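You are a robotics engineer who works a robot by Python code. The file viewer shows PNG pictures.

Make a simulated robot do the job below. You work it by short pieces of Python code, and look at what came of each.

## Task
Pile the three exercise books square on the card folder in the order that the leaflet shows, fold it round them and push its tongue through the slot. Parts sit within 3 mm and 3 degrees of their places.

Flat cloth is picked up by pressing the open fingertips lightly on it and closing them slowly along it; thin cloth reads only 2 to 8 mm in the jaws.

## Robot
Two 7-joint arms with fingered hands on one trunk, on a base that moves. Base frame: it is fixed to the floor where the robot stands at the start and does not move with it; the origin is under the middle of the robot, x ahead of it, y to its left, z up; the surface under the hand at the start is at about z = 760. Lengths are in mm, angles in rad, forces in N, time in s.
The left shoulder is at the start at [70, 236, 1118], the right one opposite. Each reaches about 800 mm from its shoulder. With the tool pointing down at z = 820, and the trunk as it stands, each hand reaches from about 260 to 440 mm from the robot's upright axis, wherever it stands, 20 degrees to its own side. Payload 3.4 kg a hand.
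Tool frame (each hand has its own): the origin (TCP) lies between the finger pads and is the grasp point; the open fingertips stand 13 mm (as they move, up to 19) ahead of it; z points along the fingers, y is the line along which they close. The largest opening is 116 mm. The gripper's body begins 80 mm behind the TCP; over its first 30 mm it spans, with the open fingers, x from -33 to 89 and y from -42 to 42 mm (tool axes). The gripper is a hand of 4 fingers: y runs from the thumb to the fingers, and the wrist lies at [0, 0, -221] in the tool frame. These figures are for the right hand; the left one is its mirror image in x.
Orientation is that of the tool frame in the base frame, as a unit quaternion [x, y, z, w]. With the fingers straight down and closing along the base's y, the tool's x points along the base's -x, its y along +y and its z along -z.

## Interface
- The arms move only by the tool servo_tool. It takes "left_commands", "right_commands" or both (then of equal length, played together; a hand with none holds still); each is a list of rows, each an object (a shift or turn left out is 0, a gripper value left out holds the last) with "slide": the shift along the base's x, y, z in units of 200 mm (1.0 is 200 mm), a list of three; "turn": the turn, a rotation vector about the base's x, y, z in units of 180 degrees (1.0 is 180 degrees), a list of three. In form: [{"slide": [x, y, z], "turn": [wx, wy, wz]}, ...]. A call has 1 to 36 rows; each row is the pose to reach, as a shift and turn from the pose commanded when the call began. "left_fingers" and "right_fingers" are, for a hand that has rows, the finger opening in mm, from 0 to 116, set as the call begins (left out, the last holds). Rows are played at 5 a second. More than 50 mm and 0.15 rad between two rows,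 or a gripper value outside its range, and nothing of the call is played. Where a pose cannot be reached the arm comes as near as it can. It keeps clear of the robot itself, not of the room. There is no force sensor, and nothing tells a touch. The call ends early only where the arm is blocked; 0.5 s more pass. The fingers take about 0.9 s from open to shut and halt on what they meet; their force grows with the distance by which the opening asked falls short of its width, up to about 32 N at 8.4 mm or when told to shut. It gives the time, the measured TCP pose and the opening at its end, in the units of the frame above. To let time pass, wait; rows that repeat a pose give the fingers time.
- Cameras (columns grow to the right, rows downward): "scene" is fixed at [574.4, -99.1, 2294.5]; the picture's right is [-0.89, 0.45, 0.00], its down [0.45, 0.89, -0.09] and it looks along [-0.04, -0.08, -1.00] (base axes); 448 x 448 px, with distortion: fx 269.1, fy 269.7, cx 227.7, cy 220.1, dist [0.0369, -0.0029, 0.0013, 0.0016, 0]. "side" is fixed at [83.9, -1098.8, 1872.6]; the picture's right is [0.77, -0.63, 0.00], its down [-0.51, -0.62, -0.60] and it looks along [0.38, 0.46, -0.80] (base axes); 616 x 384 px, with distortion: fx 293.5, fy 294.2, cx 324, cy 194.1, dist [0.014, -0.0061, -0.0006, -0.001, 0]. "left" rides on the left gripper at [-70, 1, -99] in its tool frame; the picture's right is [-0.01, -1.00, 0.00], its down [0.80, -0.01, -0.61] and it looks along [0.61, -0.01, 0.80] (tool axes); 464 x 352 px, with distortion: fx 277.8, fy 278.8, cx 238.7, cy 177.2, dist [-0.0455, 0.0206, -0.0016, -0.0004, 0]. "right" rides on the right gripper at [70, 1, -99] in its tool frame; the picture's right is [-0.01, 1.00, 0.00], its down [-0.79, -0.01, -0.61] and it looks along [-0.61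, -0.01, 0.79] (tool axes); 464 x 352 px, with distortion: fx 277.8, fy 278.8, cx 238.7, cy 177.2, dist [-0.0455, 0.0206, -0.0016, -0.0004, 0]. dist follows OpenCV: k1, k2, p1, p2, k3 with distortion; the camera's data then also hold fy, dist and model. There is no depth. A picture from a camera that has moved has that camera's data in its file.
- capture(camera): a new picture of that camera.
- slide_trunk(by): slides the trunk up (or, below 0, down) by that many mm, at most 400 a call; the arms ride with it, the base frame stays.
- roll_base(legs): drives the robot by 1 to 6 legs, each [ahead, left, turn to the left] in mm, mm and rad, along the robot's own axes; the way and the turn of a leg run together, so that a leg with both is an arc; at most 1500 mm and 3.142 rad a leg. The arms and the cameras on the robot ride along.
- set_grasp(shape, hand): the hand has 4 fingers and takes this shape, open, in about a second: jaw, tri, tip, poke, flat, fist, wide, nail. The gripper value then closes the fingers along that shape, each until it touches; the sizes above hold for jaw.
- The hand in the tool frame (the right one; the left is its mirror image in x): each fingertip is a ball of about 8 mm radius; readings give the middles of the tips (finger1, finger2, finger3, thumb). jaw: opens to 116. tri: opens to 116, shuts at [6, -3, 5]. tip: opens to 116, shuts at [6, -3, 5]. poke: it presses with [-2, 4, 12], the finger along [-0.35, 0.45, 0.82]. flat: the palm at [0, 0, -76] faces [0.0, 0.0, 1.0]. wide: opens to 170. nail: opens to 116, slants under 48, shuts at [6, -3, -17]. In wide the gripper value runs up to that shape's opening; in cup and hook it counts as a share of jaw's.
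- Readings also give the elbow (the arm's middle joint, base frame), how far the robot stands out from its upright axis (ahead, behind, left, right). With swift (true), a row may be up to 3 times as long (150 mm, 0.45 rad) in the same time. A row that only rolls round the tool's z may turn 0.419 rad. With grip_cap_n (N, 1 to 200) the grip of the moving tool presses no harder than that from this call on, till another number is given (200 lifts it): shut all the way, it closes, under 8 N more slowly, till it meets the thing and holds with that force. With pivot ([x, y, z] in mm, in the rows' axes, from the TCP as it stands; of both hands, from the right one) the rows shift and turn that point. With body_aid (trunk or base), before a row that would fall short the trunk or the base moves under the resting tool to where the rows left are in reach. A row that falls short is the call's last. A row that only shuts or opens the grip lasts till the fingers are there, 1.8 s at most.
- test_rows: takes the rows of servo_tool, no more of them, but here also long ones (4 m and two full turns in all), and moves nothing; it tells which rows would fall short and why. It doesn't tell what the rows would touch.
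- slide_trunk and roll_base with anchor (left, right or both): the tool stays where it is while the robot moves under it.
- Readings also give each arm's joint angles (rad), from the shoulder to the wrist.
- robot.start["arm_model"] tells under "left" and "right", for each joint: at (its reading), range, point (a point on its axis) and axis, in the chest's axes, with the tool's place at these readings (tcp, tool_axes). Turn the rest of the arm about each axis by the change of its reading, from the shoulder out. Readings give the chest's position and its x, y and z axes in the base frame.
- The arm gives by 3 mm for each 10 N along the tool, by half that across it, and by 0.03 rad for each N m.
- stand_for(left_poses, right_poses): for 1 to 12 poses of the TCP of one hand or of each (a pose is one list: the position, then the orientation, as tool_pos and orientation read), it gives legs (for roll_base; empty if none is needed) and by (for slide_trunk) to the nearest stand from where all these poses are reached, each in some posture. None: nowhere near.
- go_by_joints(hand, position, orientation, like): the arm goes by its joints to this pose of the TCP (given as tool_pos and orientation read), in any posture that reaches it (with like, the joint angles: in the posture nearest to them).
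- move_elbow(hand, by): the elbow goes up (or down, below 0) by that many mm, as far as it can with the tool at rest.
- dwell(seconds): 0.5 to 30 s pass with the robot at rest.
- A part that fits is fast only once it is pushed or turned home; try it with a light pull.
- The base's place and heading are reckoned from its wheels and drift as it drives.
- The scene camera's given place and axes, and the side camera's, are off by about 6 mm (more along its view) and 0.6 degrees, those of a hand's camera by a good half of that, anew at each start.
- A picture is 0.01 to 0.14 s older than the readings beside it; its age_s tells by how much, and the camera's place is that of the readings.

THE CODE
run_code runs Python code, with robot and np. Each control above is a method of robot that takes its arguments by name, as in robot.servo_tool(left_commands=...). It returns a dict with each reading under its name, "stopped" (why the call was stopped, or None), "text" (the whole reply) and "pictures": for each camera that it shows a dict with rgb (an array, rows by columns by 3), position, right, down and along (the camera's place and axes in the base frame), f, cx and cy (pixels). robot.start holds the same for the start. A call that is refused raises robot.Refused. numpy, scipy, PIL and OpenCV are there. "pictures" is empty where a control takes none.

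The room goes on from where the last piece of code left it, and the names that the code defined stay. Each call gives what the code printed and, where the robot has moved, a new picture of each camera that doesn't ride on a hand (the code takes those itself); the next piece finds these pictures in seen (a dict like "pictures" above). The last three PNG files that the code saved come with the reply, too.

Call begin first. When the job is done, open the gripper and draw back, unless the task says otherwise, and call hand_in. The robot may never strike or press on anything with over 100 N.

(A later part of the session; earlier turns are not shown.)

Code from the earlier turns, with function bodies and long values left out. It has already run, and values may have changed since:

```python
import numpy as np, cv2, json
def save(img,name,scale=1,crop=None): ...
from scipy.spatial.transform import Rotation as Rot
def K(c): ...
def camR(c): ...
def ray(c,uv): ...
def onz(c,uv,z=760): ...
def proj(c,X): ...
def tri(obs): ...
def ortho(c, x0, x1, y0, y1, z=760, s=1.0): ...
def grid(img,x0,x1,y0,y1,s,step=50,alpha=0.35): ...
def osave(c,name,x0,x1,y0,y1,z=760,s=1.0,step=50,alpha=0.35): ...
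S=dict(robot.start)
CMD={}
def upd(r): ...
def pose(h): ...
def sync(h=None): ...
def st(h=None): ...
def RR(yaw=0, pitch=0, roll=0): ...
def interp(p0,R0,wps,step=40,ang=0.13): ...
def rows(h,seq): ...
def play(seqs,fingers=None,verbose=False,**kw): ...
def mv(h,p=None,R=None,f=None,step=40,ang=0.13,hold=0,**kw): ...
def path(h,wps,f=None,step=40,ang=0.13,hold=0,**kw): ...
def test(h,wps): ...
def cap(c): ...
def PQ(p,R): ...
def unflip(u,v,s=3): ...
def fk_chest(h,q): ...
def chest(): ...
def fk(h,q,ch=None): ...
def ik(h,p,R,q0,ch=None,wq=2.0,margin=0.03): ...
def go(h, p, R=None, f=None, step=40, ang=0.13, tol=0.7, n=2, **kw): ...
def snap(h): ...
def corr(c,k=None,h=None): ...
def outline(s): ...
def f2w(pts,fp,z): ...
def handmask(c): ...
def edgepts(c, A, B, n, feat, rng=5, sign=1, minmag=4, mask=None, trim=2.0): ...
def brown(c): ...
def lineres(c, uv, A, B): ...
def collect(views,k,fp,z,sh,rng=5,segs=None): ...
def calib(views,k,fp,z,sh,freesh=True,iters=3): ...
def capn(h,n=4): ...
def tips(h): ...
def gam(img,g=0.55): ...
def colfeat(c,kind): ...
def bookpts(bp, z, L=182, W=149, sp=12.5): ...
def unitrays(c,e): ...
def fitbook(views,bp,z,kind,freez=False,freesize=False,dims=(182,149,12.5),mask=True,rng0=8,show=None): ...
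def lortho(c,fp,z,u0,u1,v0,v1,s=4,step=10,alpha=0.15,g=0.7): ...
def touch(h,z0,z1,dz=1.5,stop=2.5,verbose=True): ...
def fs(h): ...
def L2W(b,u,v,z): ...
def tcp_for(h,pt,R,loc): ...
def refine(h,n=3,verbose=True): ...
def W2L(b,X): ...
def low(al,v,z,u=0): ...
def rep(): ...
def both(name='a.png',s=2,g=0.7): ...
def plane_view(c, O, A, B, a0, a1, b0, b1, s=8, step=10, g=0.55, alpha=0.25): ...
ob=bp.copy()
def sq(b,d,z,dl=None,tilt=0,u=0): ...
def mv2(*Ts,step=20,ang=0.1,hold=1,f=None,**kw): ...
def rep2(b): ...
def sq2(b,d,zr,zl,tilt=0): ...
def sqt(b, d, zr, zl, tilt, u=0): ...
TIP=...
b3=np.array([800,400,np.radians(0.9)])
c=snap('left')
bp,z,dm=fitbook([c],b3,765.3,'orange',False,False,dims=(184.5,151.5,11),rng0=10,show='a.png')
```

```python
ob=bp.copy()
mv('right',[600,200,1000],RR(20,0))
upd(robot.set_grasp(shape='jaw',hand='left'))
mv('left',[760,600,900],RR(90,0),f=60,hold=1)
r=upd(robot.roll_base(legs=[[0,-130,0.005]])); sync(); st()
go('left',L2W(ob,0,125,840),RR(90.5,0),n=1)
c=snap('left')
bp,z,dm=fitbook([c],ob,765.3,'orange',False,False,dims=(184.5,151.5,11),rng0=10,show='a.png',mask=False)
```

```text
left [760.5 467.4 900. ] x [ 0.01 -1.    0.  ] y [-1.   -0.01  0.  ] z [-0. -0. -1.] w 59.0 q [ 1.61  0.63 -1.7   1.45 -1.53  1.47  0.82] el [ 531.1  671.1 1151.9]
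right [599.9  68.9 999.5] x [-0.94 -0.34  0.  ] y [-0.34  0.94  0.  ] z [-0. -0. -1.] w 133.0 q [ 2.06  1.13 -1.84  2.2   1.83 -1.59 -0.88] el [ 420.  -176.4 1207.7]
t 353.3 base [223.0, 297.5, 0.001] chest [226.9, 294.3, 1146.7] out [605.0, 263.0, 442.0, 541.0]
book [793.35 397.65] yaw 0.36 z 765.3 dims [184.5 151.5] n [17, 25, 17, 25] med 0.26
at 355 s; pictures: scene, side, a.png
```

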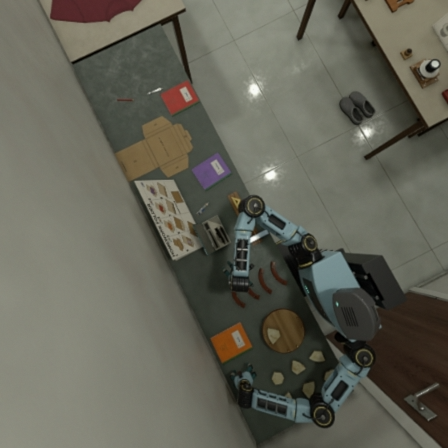

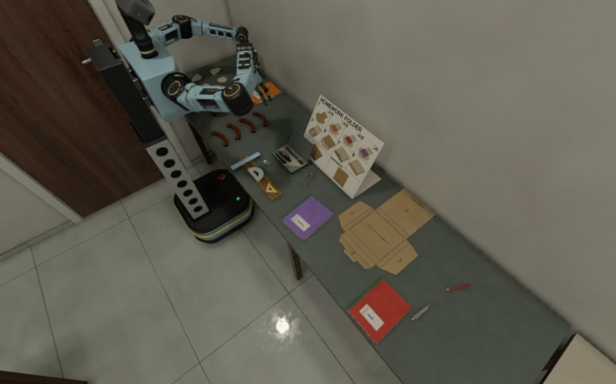

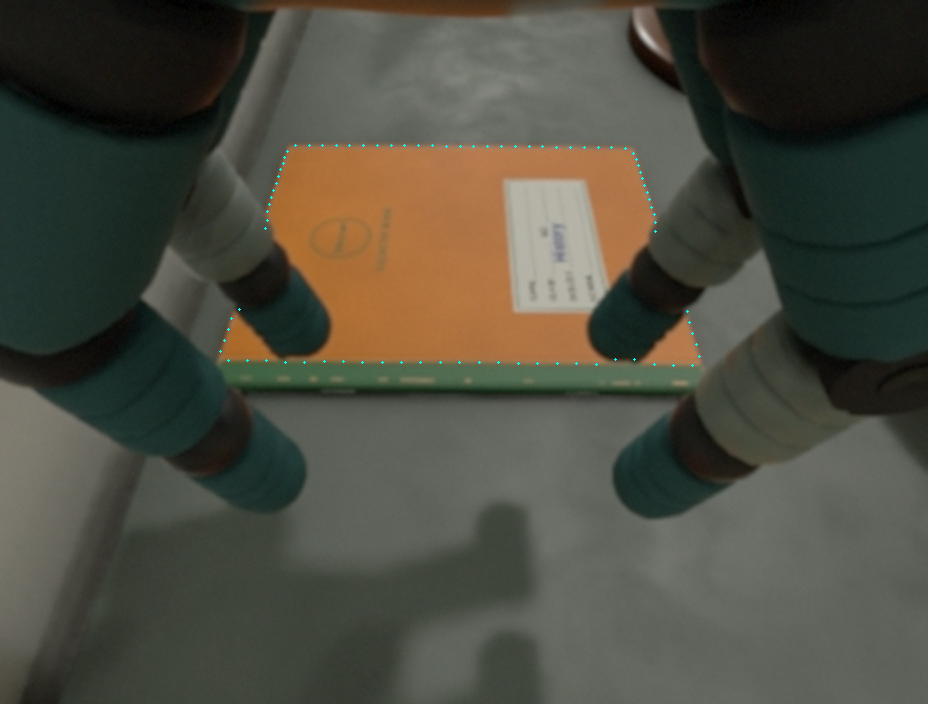

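```python
ob=bp.copy()
r=upd(robot.slide_trunk(by=-30)); sync(); 
mv('left',L2W(ob,0,112,790),RR(90.5,0),step=15,hold=2); refine('left')
mv('left',L2W(ob,0,110,774.5),step=5,hold=1); fs('left')
b4=np.array([797,215,np.radians(0.9)])
test('left',[(L2W(b4,0,101,774.3),RR(90.9,0))])
mv('left',L2W(b4,0,101,774.3),RR(90.9,0),step=7,hold=1); fs('left'); st('left')
c=snap('left'); save(gam(c['rgb'][::-1,::-1],0.7),'a.png',2)
```

```text
offset [ 1.12  0.22 -0.5 ] sd [0.19 0.05 0.08] rot [-0.16 -0.   -0.01]
left tcp [793.3 507.8 775.2] cmd [792.66 507.65 774.5 ] w 58.9 tipz [769.53 770.58 768.97 771.02] ft [ 38.3   5.7  38.2   4.7 -38.1   6.2 -36.4   4.1]
every row is in reach
left fingertips at the last pose, as now bent (base frame): [[756.0, 334.0, 770.0], [757.0, 296.0, 770.0], [833.0, 297.0, 770.0], [831.0, 335.0, 771.0]]
left tcp [794.7 316.6 776.1] cmd [795.41 315.99 774.3 ] w 59.2 tipz [770.16 771.32 770.15 772.07] ft [ 38.3   5.7  38.2   4.7 -38.1   6.2 -36.4   4.1]
left [794.7 316.6 776.1] x [ 0.02 -1.    0.  ] y [-1.   -0.02 -0.  ] z [ 0. -0. -1.] w 59.2 q [ 1.4   0.01 -1.72  0.78 -1.58  1.34  0.81] el [ 559.   507.6 1070.1]
t 366.3 base [223.0, 297.6, 0.001] chest [226.0, 294.7, 1117.5] out [639.0, 263.0, 290.0, 540.0]
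at 366 s; pictures: scene, side, a.png
```

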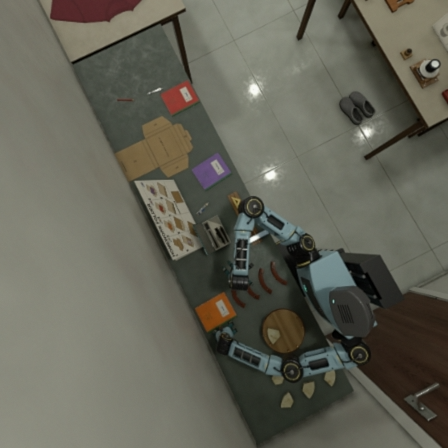

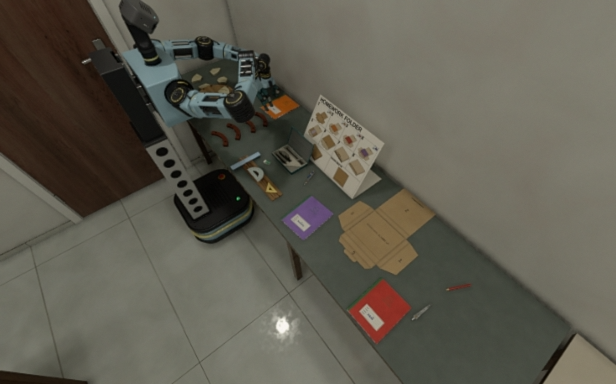

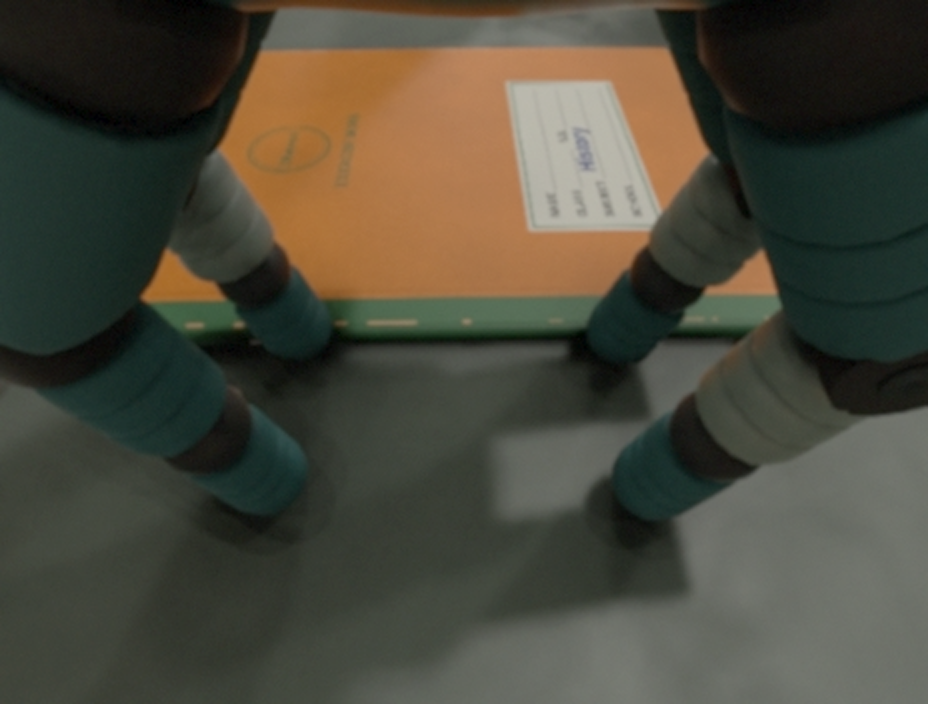

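```python
mv('left',L2W(b4,0,112,800),step=10,hold=0)
r=upd(robot.roll_base(legs=[[0,-180,0]],anchor='left')); sync(); st()
go('left',L2W(b4,0,125,840),RR(90.9,0),n=1)
c=snap('left')
bp,z,dm=fitbook([c],b4,765.3,'orange',False,False,dims=(184.5,151.5,11),rng0=10,mask=False)
ob=bp.copy()
mv('left',L2W(ob,0,112,785),RR(90.9,0),step=15,hold=2); refine('left')
mv('left',L2W(ob,0,110,774),step=5,hold=1); fs('left')
b5=np.array([802,20,np.radians(0.9)])
test('left',[(L2W(b5,0,101,773.5),RR(90.9,0))])
mv('left',L2W(b5,0,101,773.3),RR(90.9,0),step=7,hold=1); fs('left'); st('left')
mv('left',L2W(b5,0,125,850),step=15,hold=2)
c=snap('left')
bp,z,dm=fitbook([c],b5,765.3,'orange',False,False,dims=(184.5,151.5,11),rng0=10,mask=False,show='a.png')
```

```text
left [794.7 325.4 800.4] x [ 0.02 -1.    0.  ] y [-1.   -0.02 -0.  ] z [ 0. -0. -1.] w 59.0 q [ 1.47  0.58 -1.71  1.2  -1.58  1.35  0.64] el [ 535.9  478.8 1089.6]
right [ 601.8 -110.1  968.4] x [-0.94 -0.35  0.  ] y [-0.35  0.94  0.  ] z [-0. -0. -1.] w 133.0 q [ 2.06  1.13 -1.84  2.2   1.83 -1.59 -0.88] el [ 418.1 -354.9 1176.7]
t 371.4 base [222.5, 109.7, -0.003] chest [226.7, 112.7, 1118.2] out [639.0, 263.0, 431.0, 540.0]
book [798.21 214.12] yaw 2.51 z 765.3 dims [184.5 151.5] n [15, 25, 17, 23] med 0.37
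offset [ 0.4   0.39 -0.1 ] sd [0.   0.08 0.28] rot [ 0.41 -0.08 -0.33]
left tcp [793.2 324.1 776.1] cmd [793.39 324.01 774.  ] w 59.0 tipz [770.48 771.21 769.82 772.18] ft [ 38.3   5.7  38.2   4.7 -38.1   6.2 -36.4   4.1]
every row is in reach
left fingertips at the last pose, as now bent (base frame): [[762.0, 139.0, 769.0], [762.0, 101.0, 769.0], [838.0, 103.0, 769.0], [837.0, 141.0, 770.0]]
left tcp [800.8 121.2 773.3] cmd [800.41 120.99 773.3 ] w 59.8 tipz [767.71 768.71 766.99 769.19] ft [ 38.3   5.7  38.2   4.7 -38.1   6.2 -38.3   4. ]
left [800.8 121.2 773.3] x [ 0.02 -1.   -0.  ] y [-1.   -0.02  0.  ] z [-0. -0. -1.] w 59.8 q [ 1.37 -0.1  -1.68  0.6  -1.6   1.36  0.73] el [ 554.5  293.1 1060.1]
t 383.4 base [222.5, 109.9, -0.003] chest [225.3, 113.0, 1117.8] out [645.0, 263.0, 293.0, 540.0]
book [804.48  18.22] yaw 0.98 z 765.3 dims [184.5 151.5] n [16, 25, 17, 25] med 0.68
at 385 s; pictures: scene, side, a.png
```

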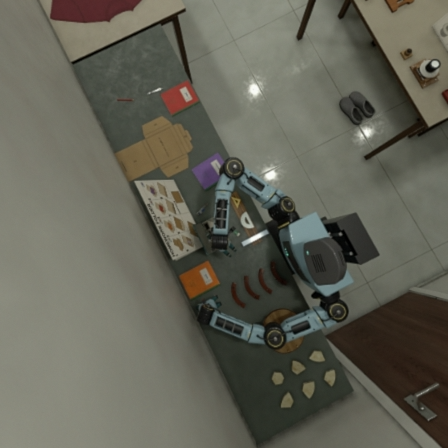

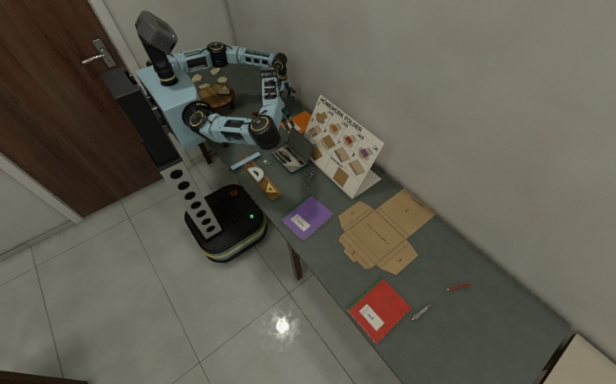

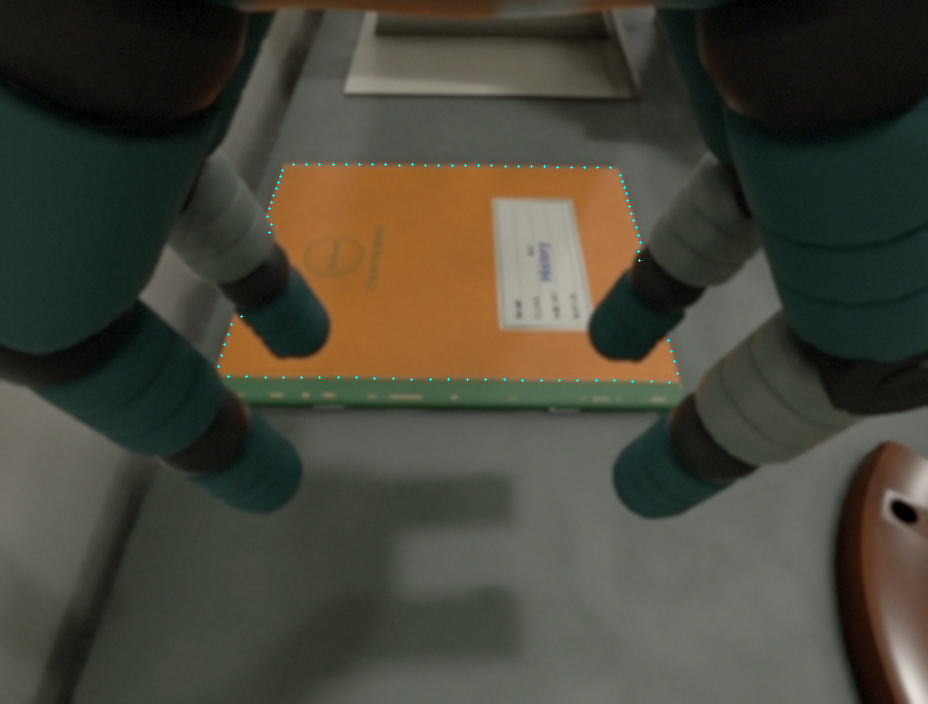

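```python
ob=bp.copy(); yw=np.degrees(ob[2])
def Rmat(y,z):
    z=np.array(z,float); z/=np.linalg.norm(z); y=np.array(y,float); y-=z*(y@z); y/=np.linalg.norm(y)
    return Rot.from_matrix(np.c_[np.cross(y,z),y,z])
def tiltframe(g):
    g=np.radians(g); Z=Rot.from_euler('z',ob[2])
    return Z.apply([np.cos(g),0,-np.sin(g)]),Z.apply([0,1,0]),Z.apply([np.sin(g),0,np.cos(g)])
def pinchR(g,psi):
    a,w,n=tiltframe(g); return Rmat(n,-w*np.cos(np.radians(psi))+a*np.sin(np.radians(psi)))
Rp=pinchR(33,15)
test('left',[([760,230,900],RR(150,0,20)),([765,200,860],Rp),([800,72,828],Rp)])
test('right',[([630,20,950],RR(91,0)),([640,20,768],RR(91,0)),([690,55,870],RR(91,0))])
```

```text
every row is in reach
left fingertips at the last pose, as now bent (base frame): [[806.0, 62.0, 869.0], [837.0, 73.0, 849.0], [795.0, 72.0, 786.0], [764.0, 63.0, 806.0]]
every row is in reach
right fingertips at the last pose, as now bent (base frame): [[615.0, 32.0, 871.0], [614.0, 70.0, 870.0], [763.0, 73.0, 871.0], [765.0, 35.0, 870.0]]
at 385 s; pictures: scene, side
```

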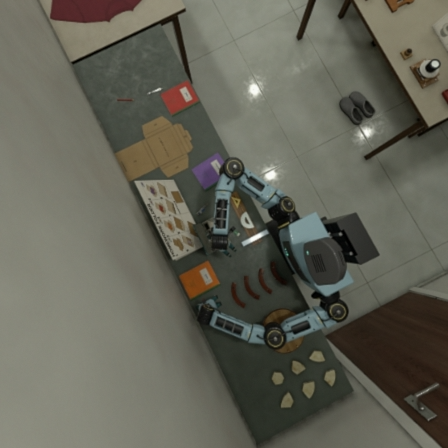

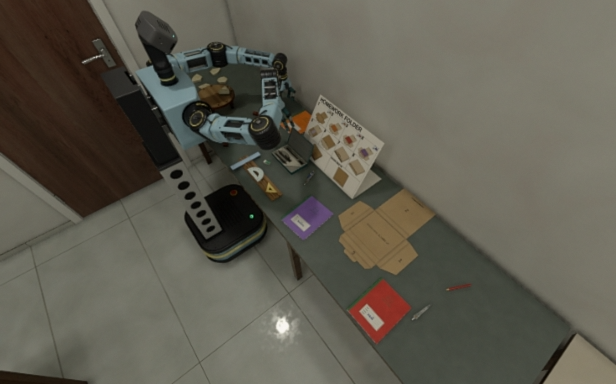

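```python
path('left',[([770,190,900],RR(150,0,20)),([780,165,865],Rp)],step=25,hold=2); st('left')
path('right',[([610,0,960],RR(60,0)),([615,15,900],RR(91,0))],hold=2); st('right')
TR=np.array([0,-74.8,-1.0])
def rn(u,v,z,tilt=1):
    # leading (thumb-side) tips of the right hand at book coordinates; tilt>0 lifts the trailing pair
    R=RR(90+yw,0,tilt); return L2W(ob,u,v,z)-R.apply(TR),R
mv('right',*rn(-110,0,790),step=20,hold=2); refine('right')
print(W2L(ob,tips('right')))
a,b=both()
```

```text
left [780.9 166.2 866. ] x [ 0.8   0.28 -0.52] y [0.54 0.01 0.84] z [ 0.24 -0.96 -0.14] w 60.2 q [ 0.79  0.72 -1.09  1.36 -0.55  0.78  2.01] el [461.  512.4 971.5]
t 390.1 base [222.5, 109.9, -0.003] chest [226.2, 112.7, 1117.0] out [607.0, 263.0, 472.0, 539.0]
right [614.6  12.1 901.1] x [ 0.01 -1.    0.  ] y [-1.   -0.01  0.  ] z [ 0. -0. -1.] w 133.0 q [ 1.83  0.69 -1.81  2.06  1.71 -1.41 -1.81] el [ 517.9 -274.8 1167.1]
t 393.6 base [222.5, 109.9, -0.003] chest [226.6, 113.8, 1115.6] out [607.0, 263.0, 472.0, 454.0]
offset [-1.83 -3.28  1.16] sd [0.31 0.54 0.4 ] rot [ 0.09 -0.11 -0.17]
[[-262.59  -21.19  793.75]
 [-262.09   17.01  792.8 ]
 [-112.59   15.66  791.97]
 [-111.71  -21.44  791.1 ]]
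at 397 s; pictures: scene, side, a.png
```

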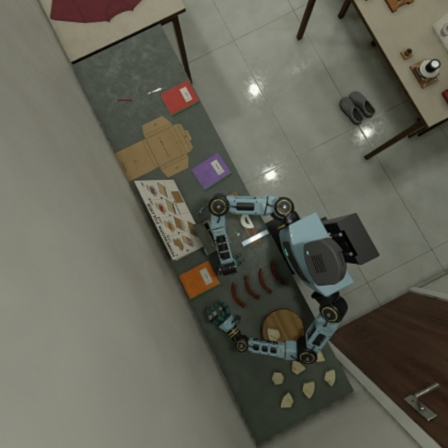

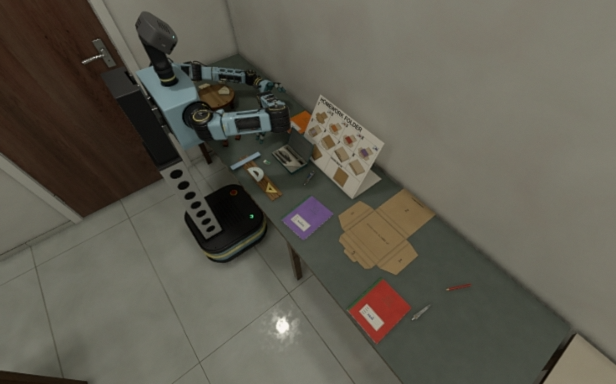

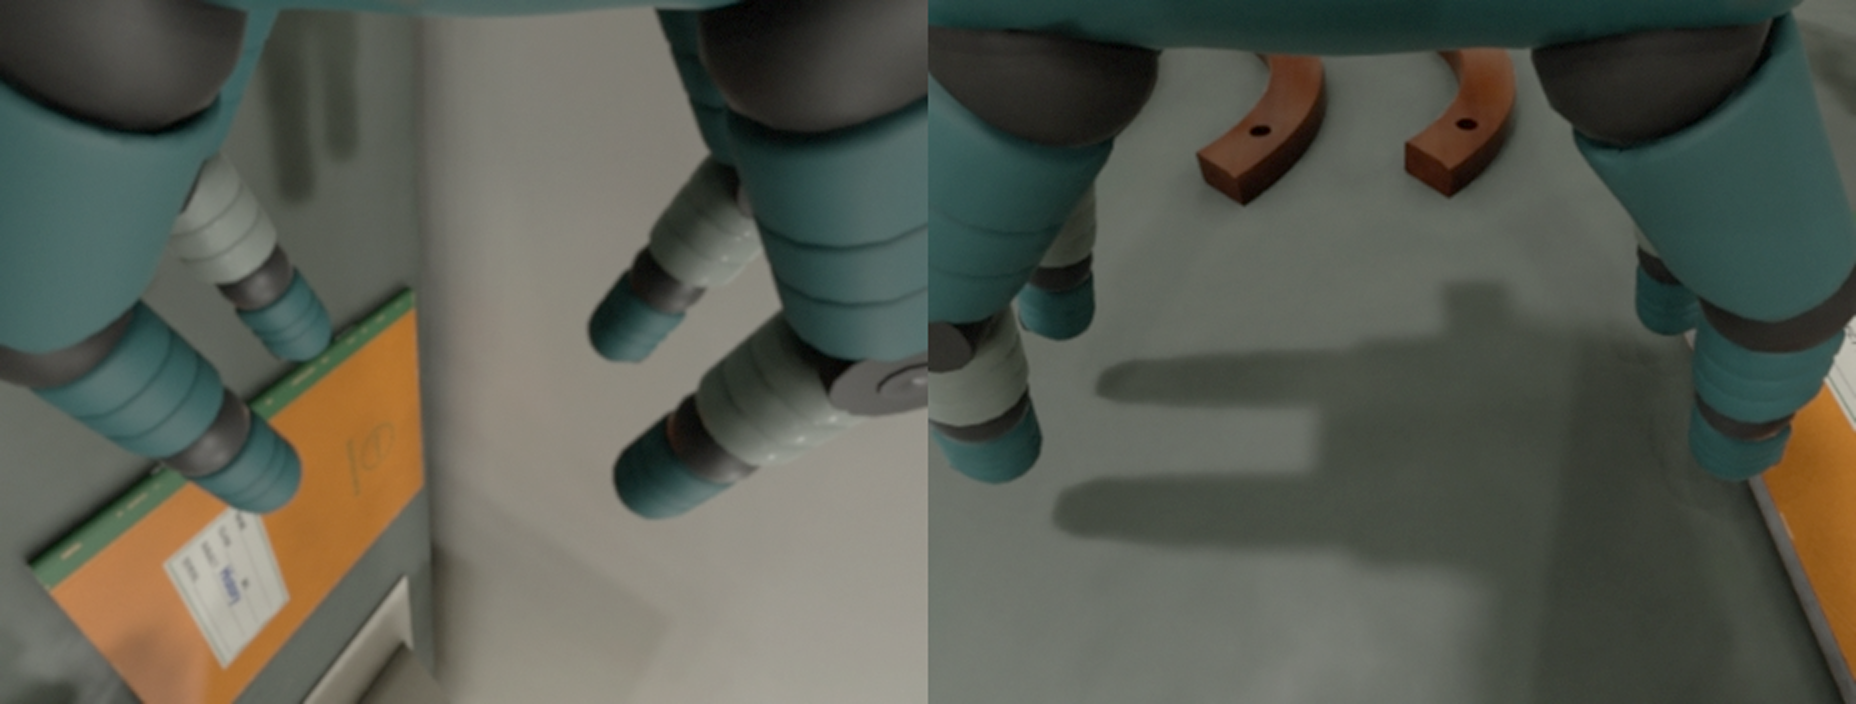

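```python
r=upd(robot.move_elbow(hand='left',by=100)); st('left'); sync('left')
def rep3():
    t=W2L(ob,tips('right')); print('lead u',t[2:,0],'z',t[2:,2],'ft',np.array(S['right_fingertips'])[2:,1],'err',pose('right')[0]-CMD['right'][0])
mv('right',*rn(-106,0,768.5),step=5,hold=1); rep3()
mv('right',*rn(-88,0,768.2),step=4,hold=1); rep3()
for u in (-84,-81,-78,-76):
    mv('right',*rn(u,0,768.2),step=3,hold=1); print(u,end=' '); rep3()
    if pose('right')[0][0]-CMD['right'][0][0]<-2.2: break
a,b=both()
```

```text
left [781.4 166.2 865.6] x [ 0.81  0.27 -0.53] y [0.54 0.01 0.84] z [ 0.24 -0.96 -0.14] w 60.2 q [ 1.37  0.73 -1.98  1.35  0.41  0.75  1.43] el [ 506.   512.9 1062.4]
t 398.4 base [222.5, 109.9, -0.003] chest [224.9, 112.8, 1117.7] out [607.0, 263.0, 473.0, 444.0]
lead u [-105.87 -104.68] z [768.44 767.62] ft [-74.3 -75.3] err [ 0.7   1.48 -0.51]
lead u [-88.09 -88.46] z [765.2  766.99] ft [-75.  -74.4] err [-0.2   1.87 -1.51]
-84 lead u [-88.33 -85.82] z [765.61 766.98] ft [-69.9 -72.3] err [ 0.6   2.41 -0.41]
-81 lead u [-80.65 -80.35] z [765.76 765.46] ft [-74.1 -74.3] err [ 1.1   0.35 -2.11]
-78 lead u [-77.14 -76.84] z [767.29 766.93] ft [-74.1 -74.3] err [ 1.6   0.9  -0.51]
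-76 lead u [-76.03 -75.73] z [766.66 766.36] ft [-74.1 -74.3] err [ 0.7   1.67 -1.21]
at 404 s; pictures: scene, side, a.png
```

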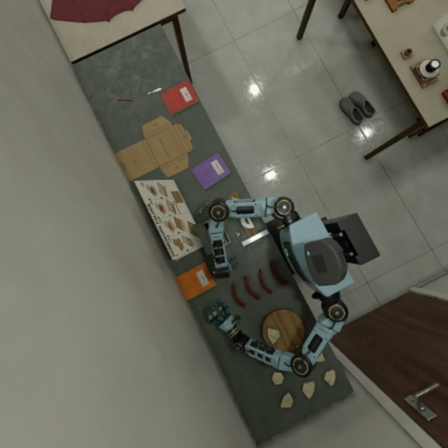

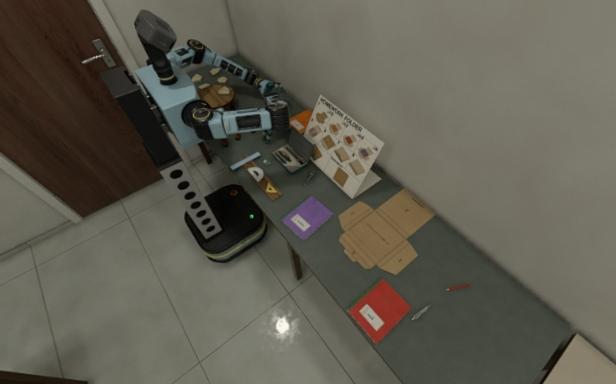

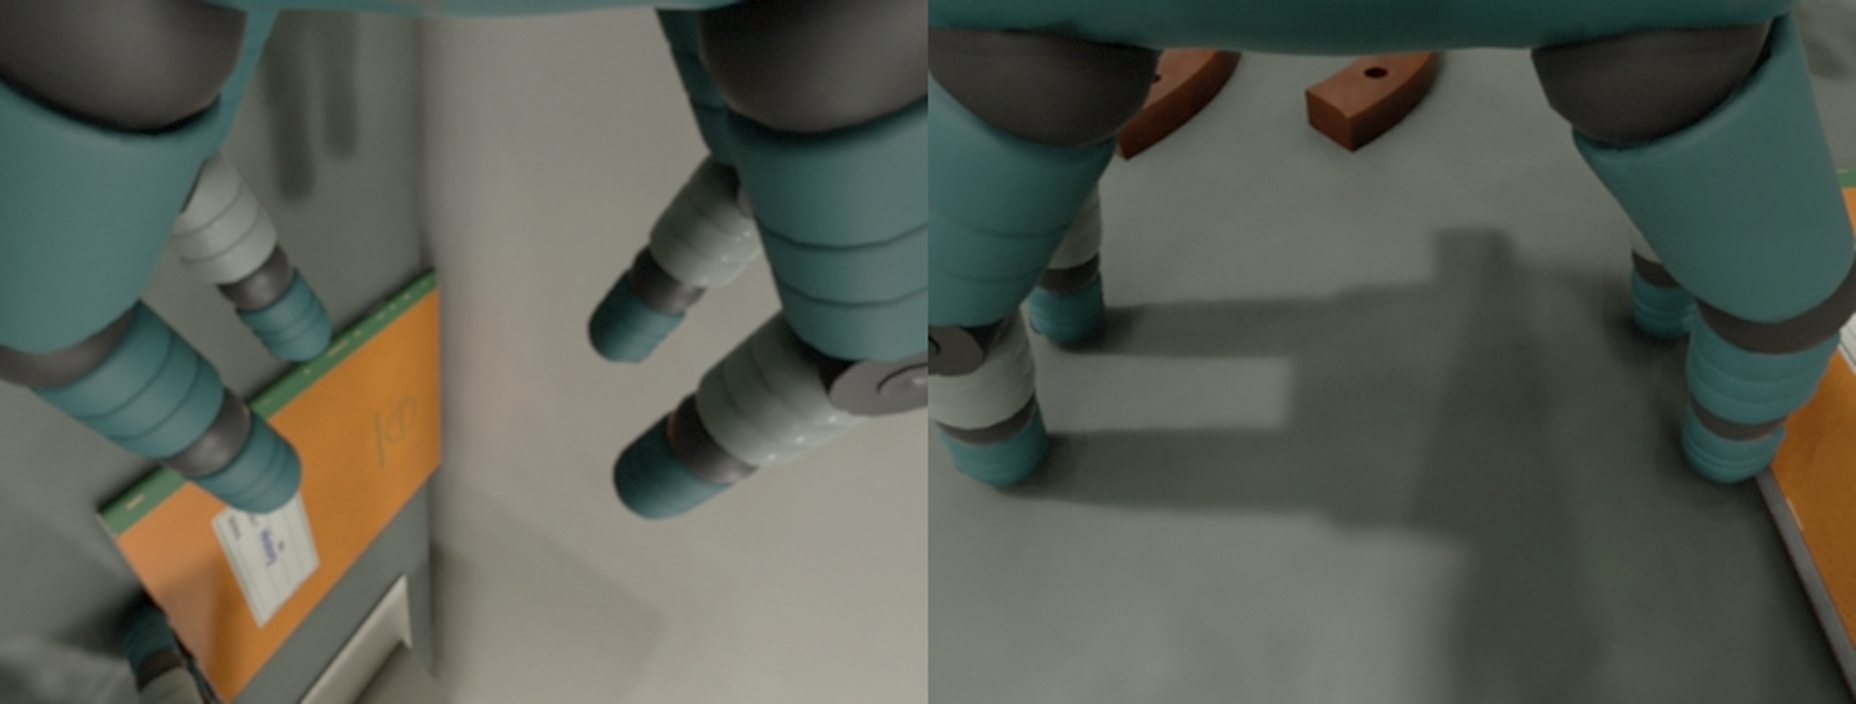

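```python
bb=np.array([830,18,ob[2]])
for u in (-74,-72,-70,-68,-66,-64,-62,-60):
    mv('right',*rn(u,0,768.8),step=3,hold=1); print(u,end=' '); rep3()
    c=snap('left'); prev=bb[0]
    bb,z,dm=fitbook([c],bb,765.,'orange',False,False,dims=(184.5,151.5,11),rng0=5,mask=False)
    if u<-74+0.1 and False: pass
    if u>-74 and bb[0]-prev<0.6: break
a,b=both()
```

```text
-74 lead u [-73.74 -73.44] z [767.69 767.33] ft [-74.1 -74.3] err [ 1.01  1.03 -0.71]
book [830.88  19.77] yaw 1.49 z 765.0 dims [184.5 151.5] n [25, 25, 24, 24] med 0.22
-72 lead u [-71.95 -71.43] z [768.35 767.87] ft [-74.1 -74.3] err [ 0.91  1.2  -0.11]
book [833.12  19.64] yaw 1.59 z 765.0 dims [184.5 151.5] n [25, 25, 25, 21] med 0.25
-70 lead u [-70.78 -70.65] z [766.16 766.39] ft [-73.1 -72.9] err [ 1.11  0.67 -0.51]
book [833.16  19.83] yaw 1.51 z 765.0 dims [184.5 151.5] n [25, 25, 25, 22] med 0.26
at 407 s; pictures: scene, side, a.png
```

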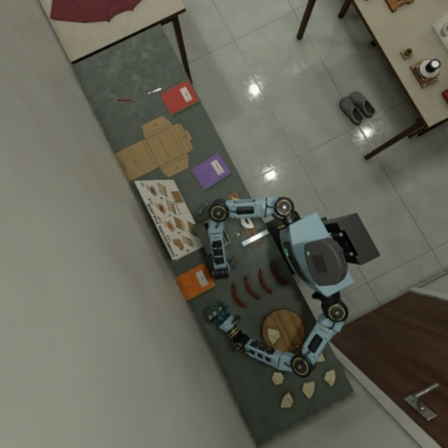

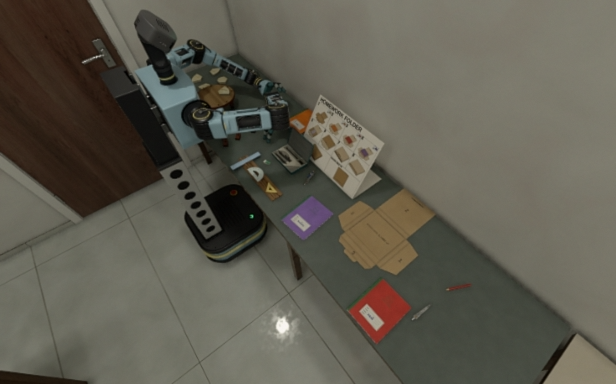

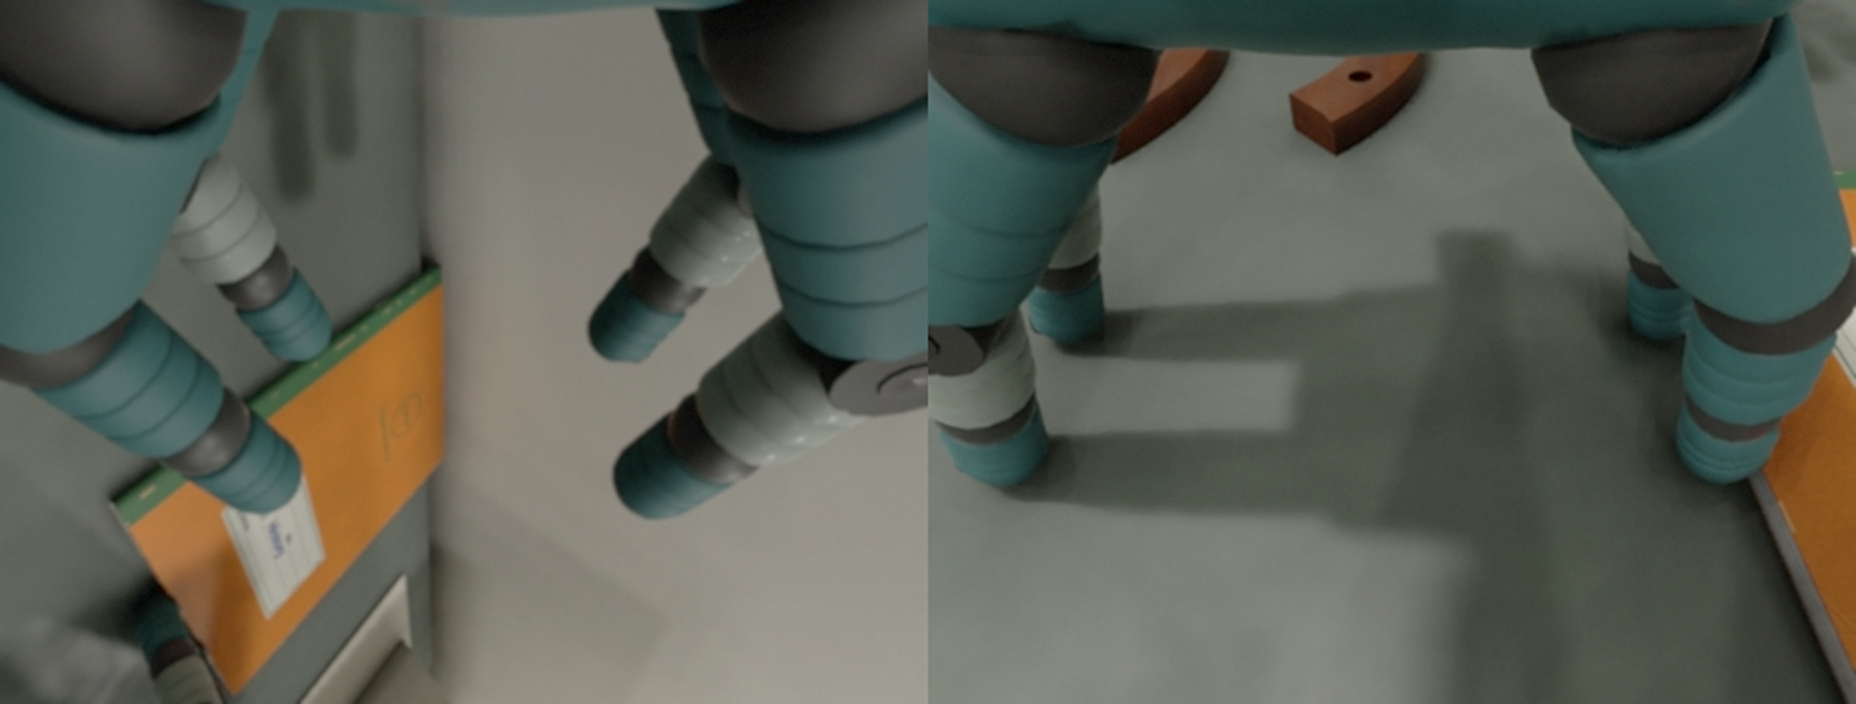

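```python
ob=bb.copy(); yw=np.degrees(ob[2])
mv('right',*rn(-108,0,772),step=4); mv('right',*rn(-108,33,772),step=10,hold=1); refine('right')
mv('right',*rn(-103,33,767.6),step=3,hold=1); rep3()
mv('right',*rn(-99,33,767.2),step=3,hold=1); rep3()
mv('right',*rn(-96.5,33,767.2),step=3,hold=1); rep3()
UE=92.25-17.3
def lift(g,dl=4.2):
    gr=np.radians(g); s=167.2-dl
    u=UE-s*np.cos(gr)+2.9*np.sin(gr)-8.4; z=759.5+s*np.sin(gr)+2.9*np.cos(gr)+4.8
    return rn(u,33,z)
print(lift(0)[0],CMD['right'][0])
path('right',[lift(g) for g in (1,2,4,6,8,10,12)],step=7,hold=1); rep3()
a,b=both()
```

```text
offset [ 1.72  1.62 -2.14] sd [0.05 0.05 0.19] rot [ 0.02 -0.19  0.28]
lead u [-103.78 -104.43] z [767.63 767.33] ft [-75.  -74.5] err [-1.04 -0.54 -0.11]
lead u [-101.   -100.71] z [766.45 767.73] ft [-74.1 -74.5] err [-1.34  0.05  0.69]
lead u [-99.02 -98.57] z [769.14 768.68] ft [-73.2 -73.9] err [-1.04 -0.01  1.59]
[661.09  48.32 767.51] [661.04  48.31 767.51]
lead u [-96.77 -97.69] z [800.62 801.83] ft [-74.4 -73.7] err [-4.16 -0.73  1.27]
at 415 s; pictures: scene, side, a.png
```

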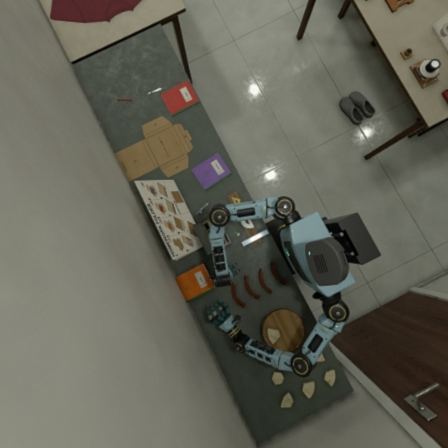

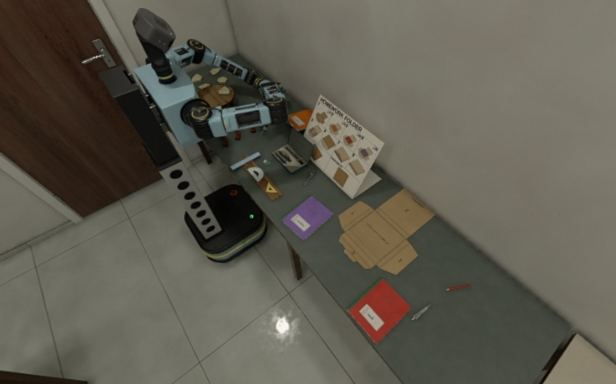

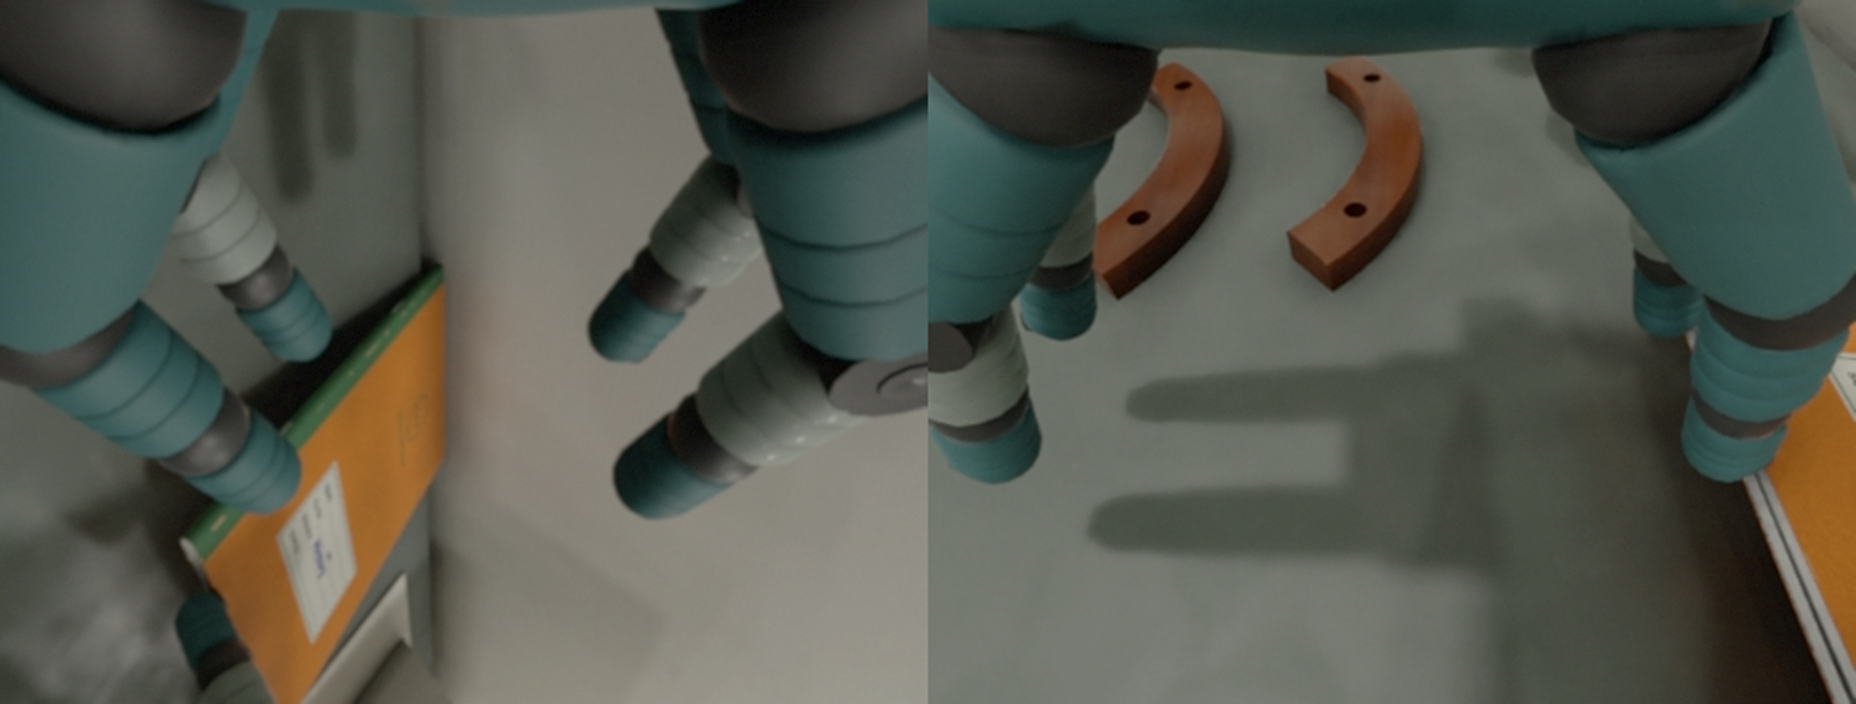

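```python
path('right',[lift(g,3.8) for g in (14,16,18,20,22)],step=7,hold=1); rep3()
path('right',[lift(g,3.5) for g in (24,26,28,30)],step=7,hold=1); rep3()
a,b=both()
ca=corr(a)
def drawpts(c,pts,name,s=3,g=0.7,flip=True,col=(0,255,255)):
    im=cv2.resize(gam(c['rgb'],g),None,fx=s,fy=s,interpolation=cv2.INTER_CUBIC)
    for u,v in proj(c,pts): cv2.circle(im,(int((u+.5)*s),int((v+.5)*s)),2,col,-1)
    save(im[::-1,::-1] if flip else im,name)
t=tips('right')[2:].mean(0); Q=t+np.array([8.4,0,-4.8]); 
E=L2W(ob,UE,33,759.5); print('Q',Q,'E',E,'dist',np.linalg.norm(Q-E),'angle',np.degrees(np.arctan2(Q[2]-E[2],E[0]-Q[0])))
g=np.degrees(np.arctan2(Q[2]-E[2],E[0]-Q[0]))-1
A,Wv,N=tiltframe(g); E0=L2W(ob,UE,0,759.5)
pts=[E0-s*A+64.7*Wv+5.7*N for s in np.linspace(-17,167,15)]+[E0-s*A-75.7*Wv+5.7*N for s in np.linspace(-17,167,15)]
drawpts(ca,pts,'b.png')
```

```text
lead u [-84.82 -83.74] z [826.9  827.72] ft [-74.4 -75.6] err [-0.57 -0.85  0.29]
lead u [-73.24 -72.87] z [848.09 848.92] ft [-75.  -75.6] err [0.23 0.19 1.03]
Q [767.68  50.19 843.7 ] E [907.21  54.78 759.5 ] dist 163.03682068451698 angle 31.108879881659472
at 420 s; pictures: scene, side, a.png, b.png
```

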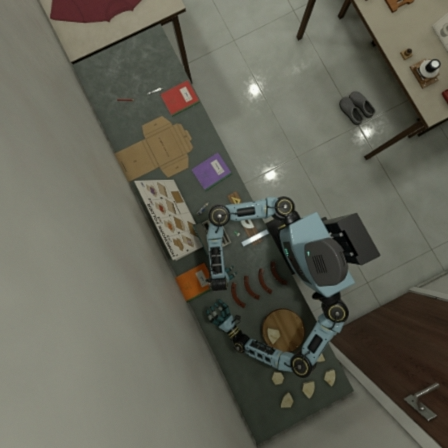

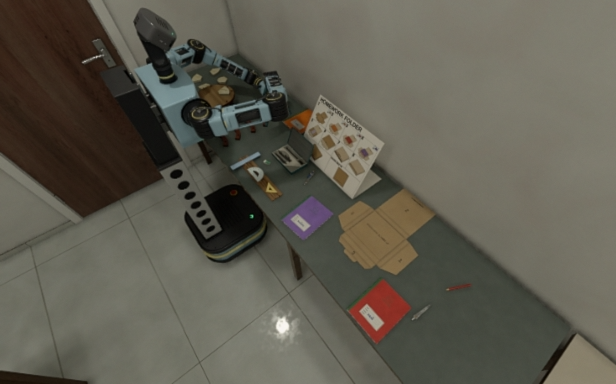

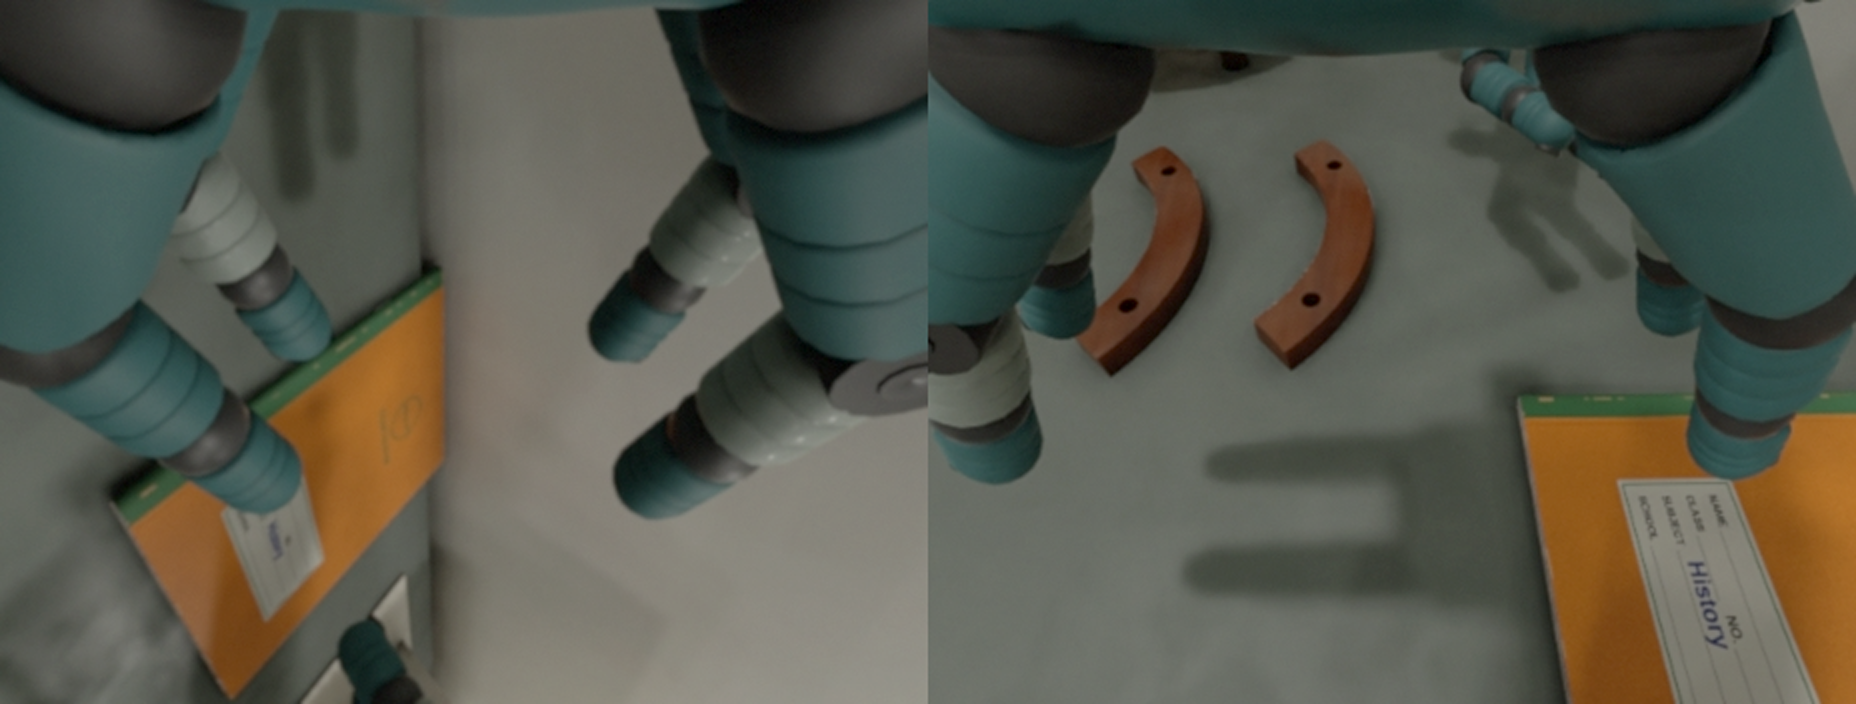

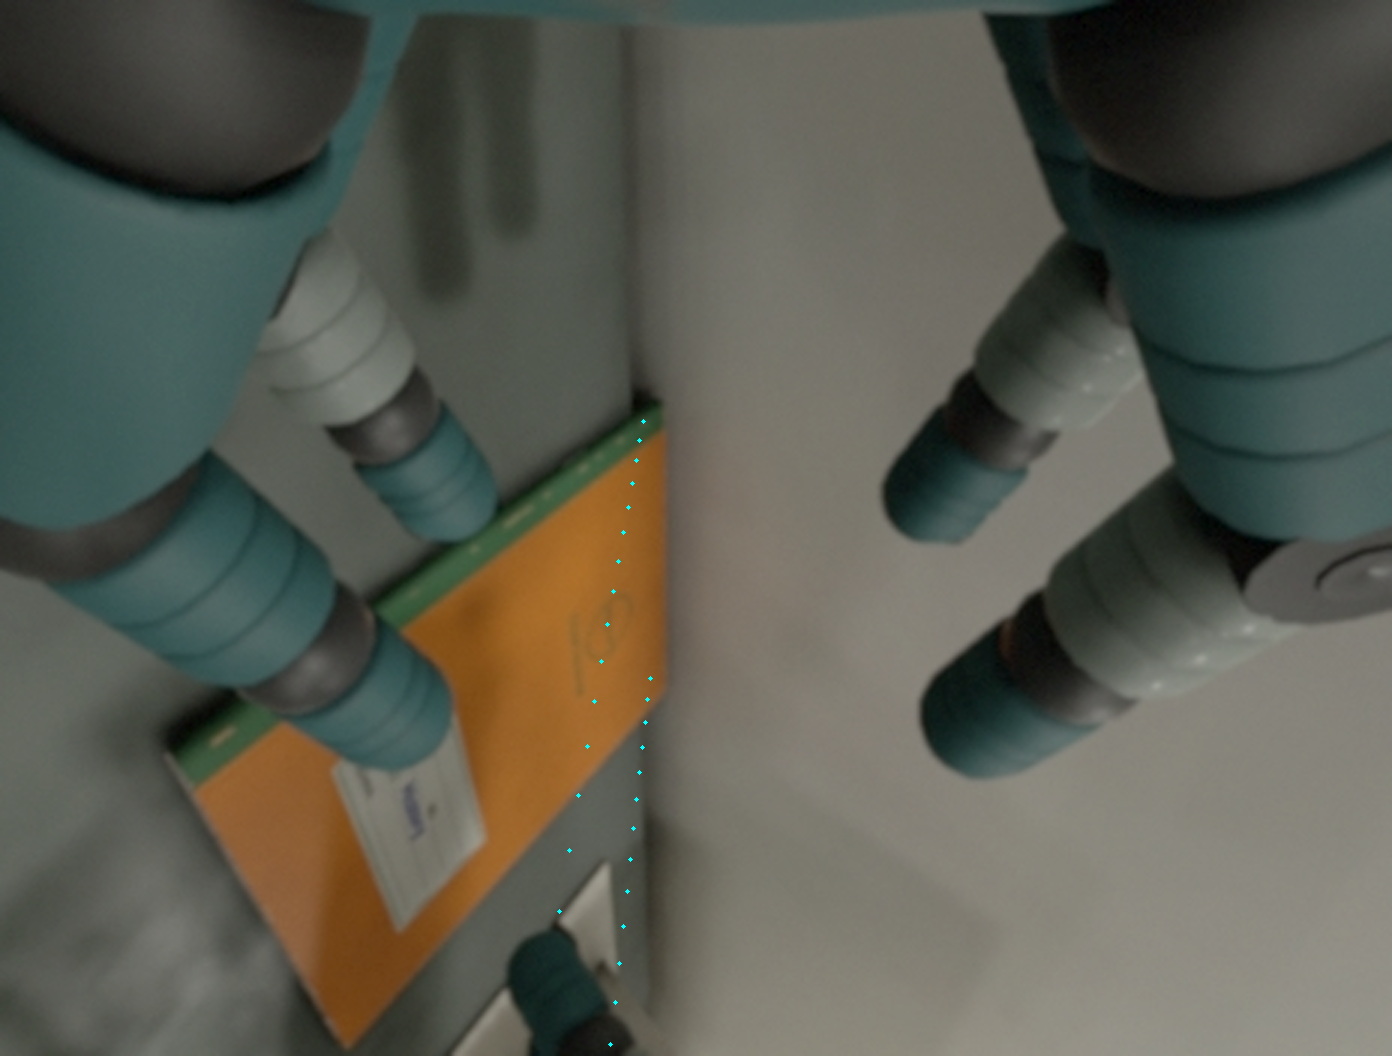

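```python
bb,z,dm=fitbook([a],ob,765.,'orange',False,False,dims=(184.5,151.5,11),rng0=5,mask=False)
path('right',[rn(-112,33,830),rn(-108,33,775)],step=15,hold=2); refine('right')
mv('right',*rn(-103,33,767.6),step=3,hold=1); rep3()
mv('right',*rn(-99.5,33,767.2),step=3,hold=1); rep3()
mv('right',*rn(-96.5,33,767.2),step=3,hold=1); rep3()
def lift(g,dl=4.2):
    gr=np.radians(g); s=167.2-dl+8.4; hh=7.7
    u=UE-s*np.cos(gr)+hh*np.sin(gr); z=759.5+s*np.sin(gr)+hh*np.cos(gr)
    return rn(u,33,z,1+g)
print(lift(0)[0],CMD['right'][0],lift(20)[1].as_matrix()[:,2])
path('right',[lift(g) for g in (1,2,4,6,8,10,12)],step=7,hold=1); rep3()
path('right',[lift(g,4.0) for g in (14,16,18)],step=7,hold=1); rep3()
a,b=both()
```

```text
book [832.91  20.42] yaw 0.85 z 765.0 dims [184.5 151.5] n [25, 25, 24, 22] med 0.24
offset [-2.18 -0.41 -0.74] sd [0.05 0.   0.26] rot [-0.07  0.21 -0.21]
lead u [-102.41 -101.93] z [766.39 767.22] ft [-75.  -75.6] err [ 0.36 -0.24  0.39]
lead u [-99.35 -98.75] z [766.52 767.45] ft [-73.9 -74.4] err [ 1.16 -1.24  1.09]
lead u [-98.57 -99.7 ] z [766.88 767.04] ft [-73.9 -72.8] err [-1.14 -0.61  1.19]
[661.09  48.32 767.51] [661.04  48.31 767.51] [-0.36 -0.01 -0.93]
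lead u [-93.92 -93.82] z [804.25 803.47] ft [-74.9 -75.3] err [-2.83  0.3   2.28]
lead u [-90.23 -91.64] z [821.   820.79] ft [-74.9 -73.7] err [-4.22 -0.39  1.94]
at 431 s; pictures: scene, side, a.png
```

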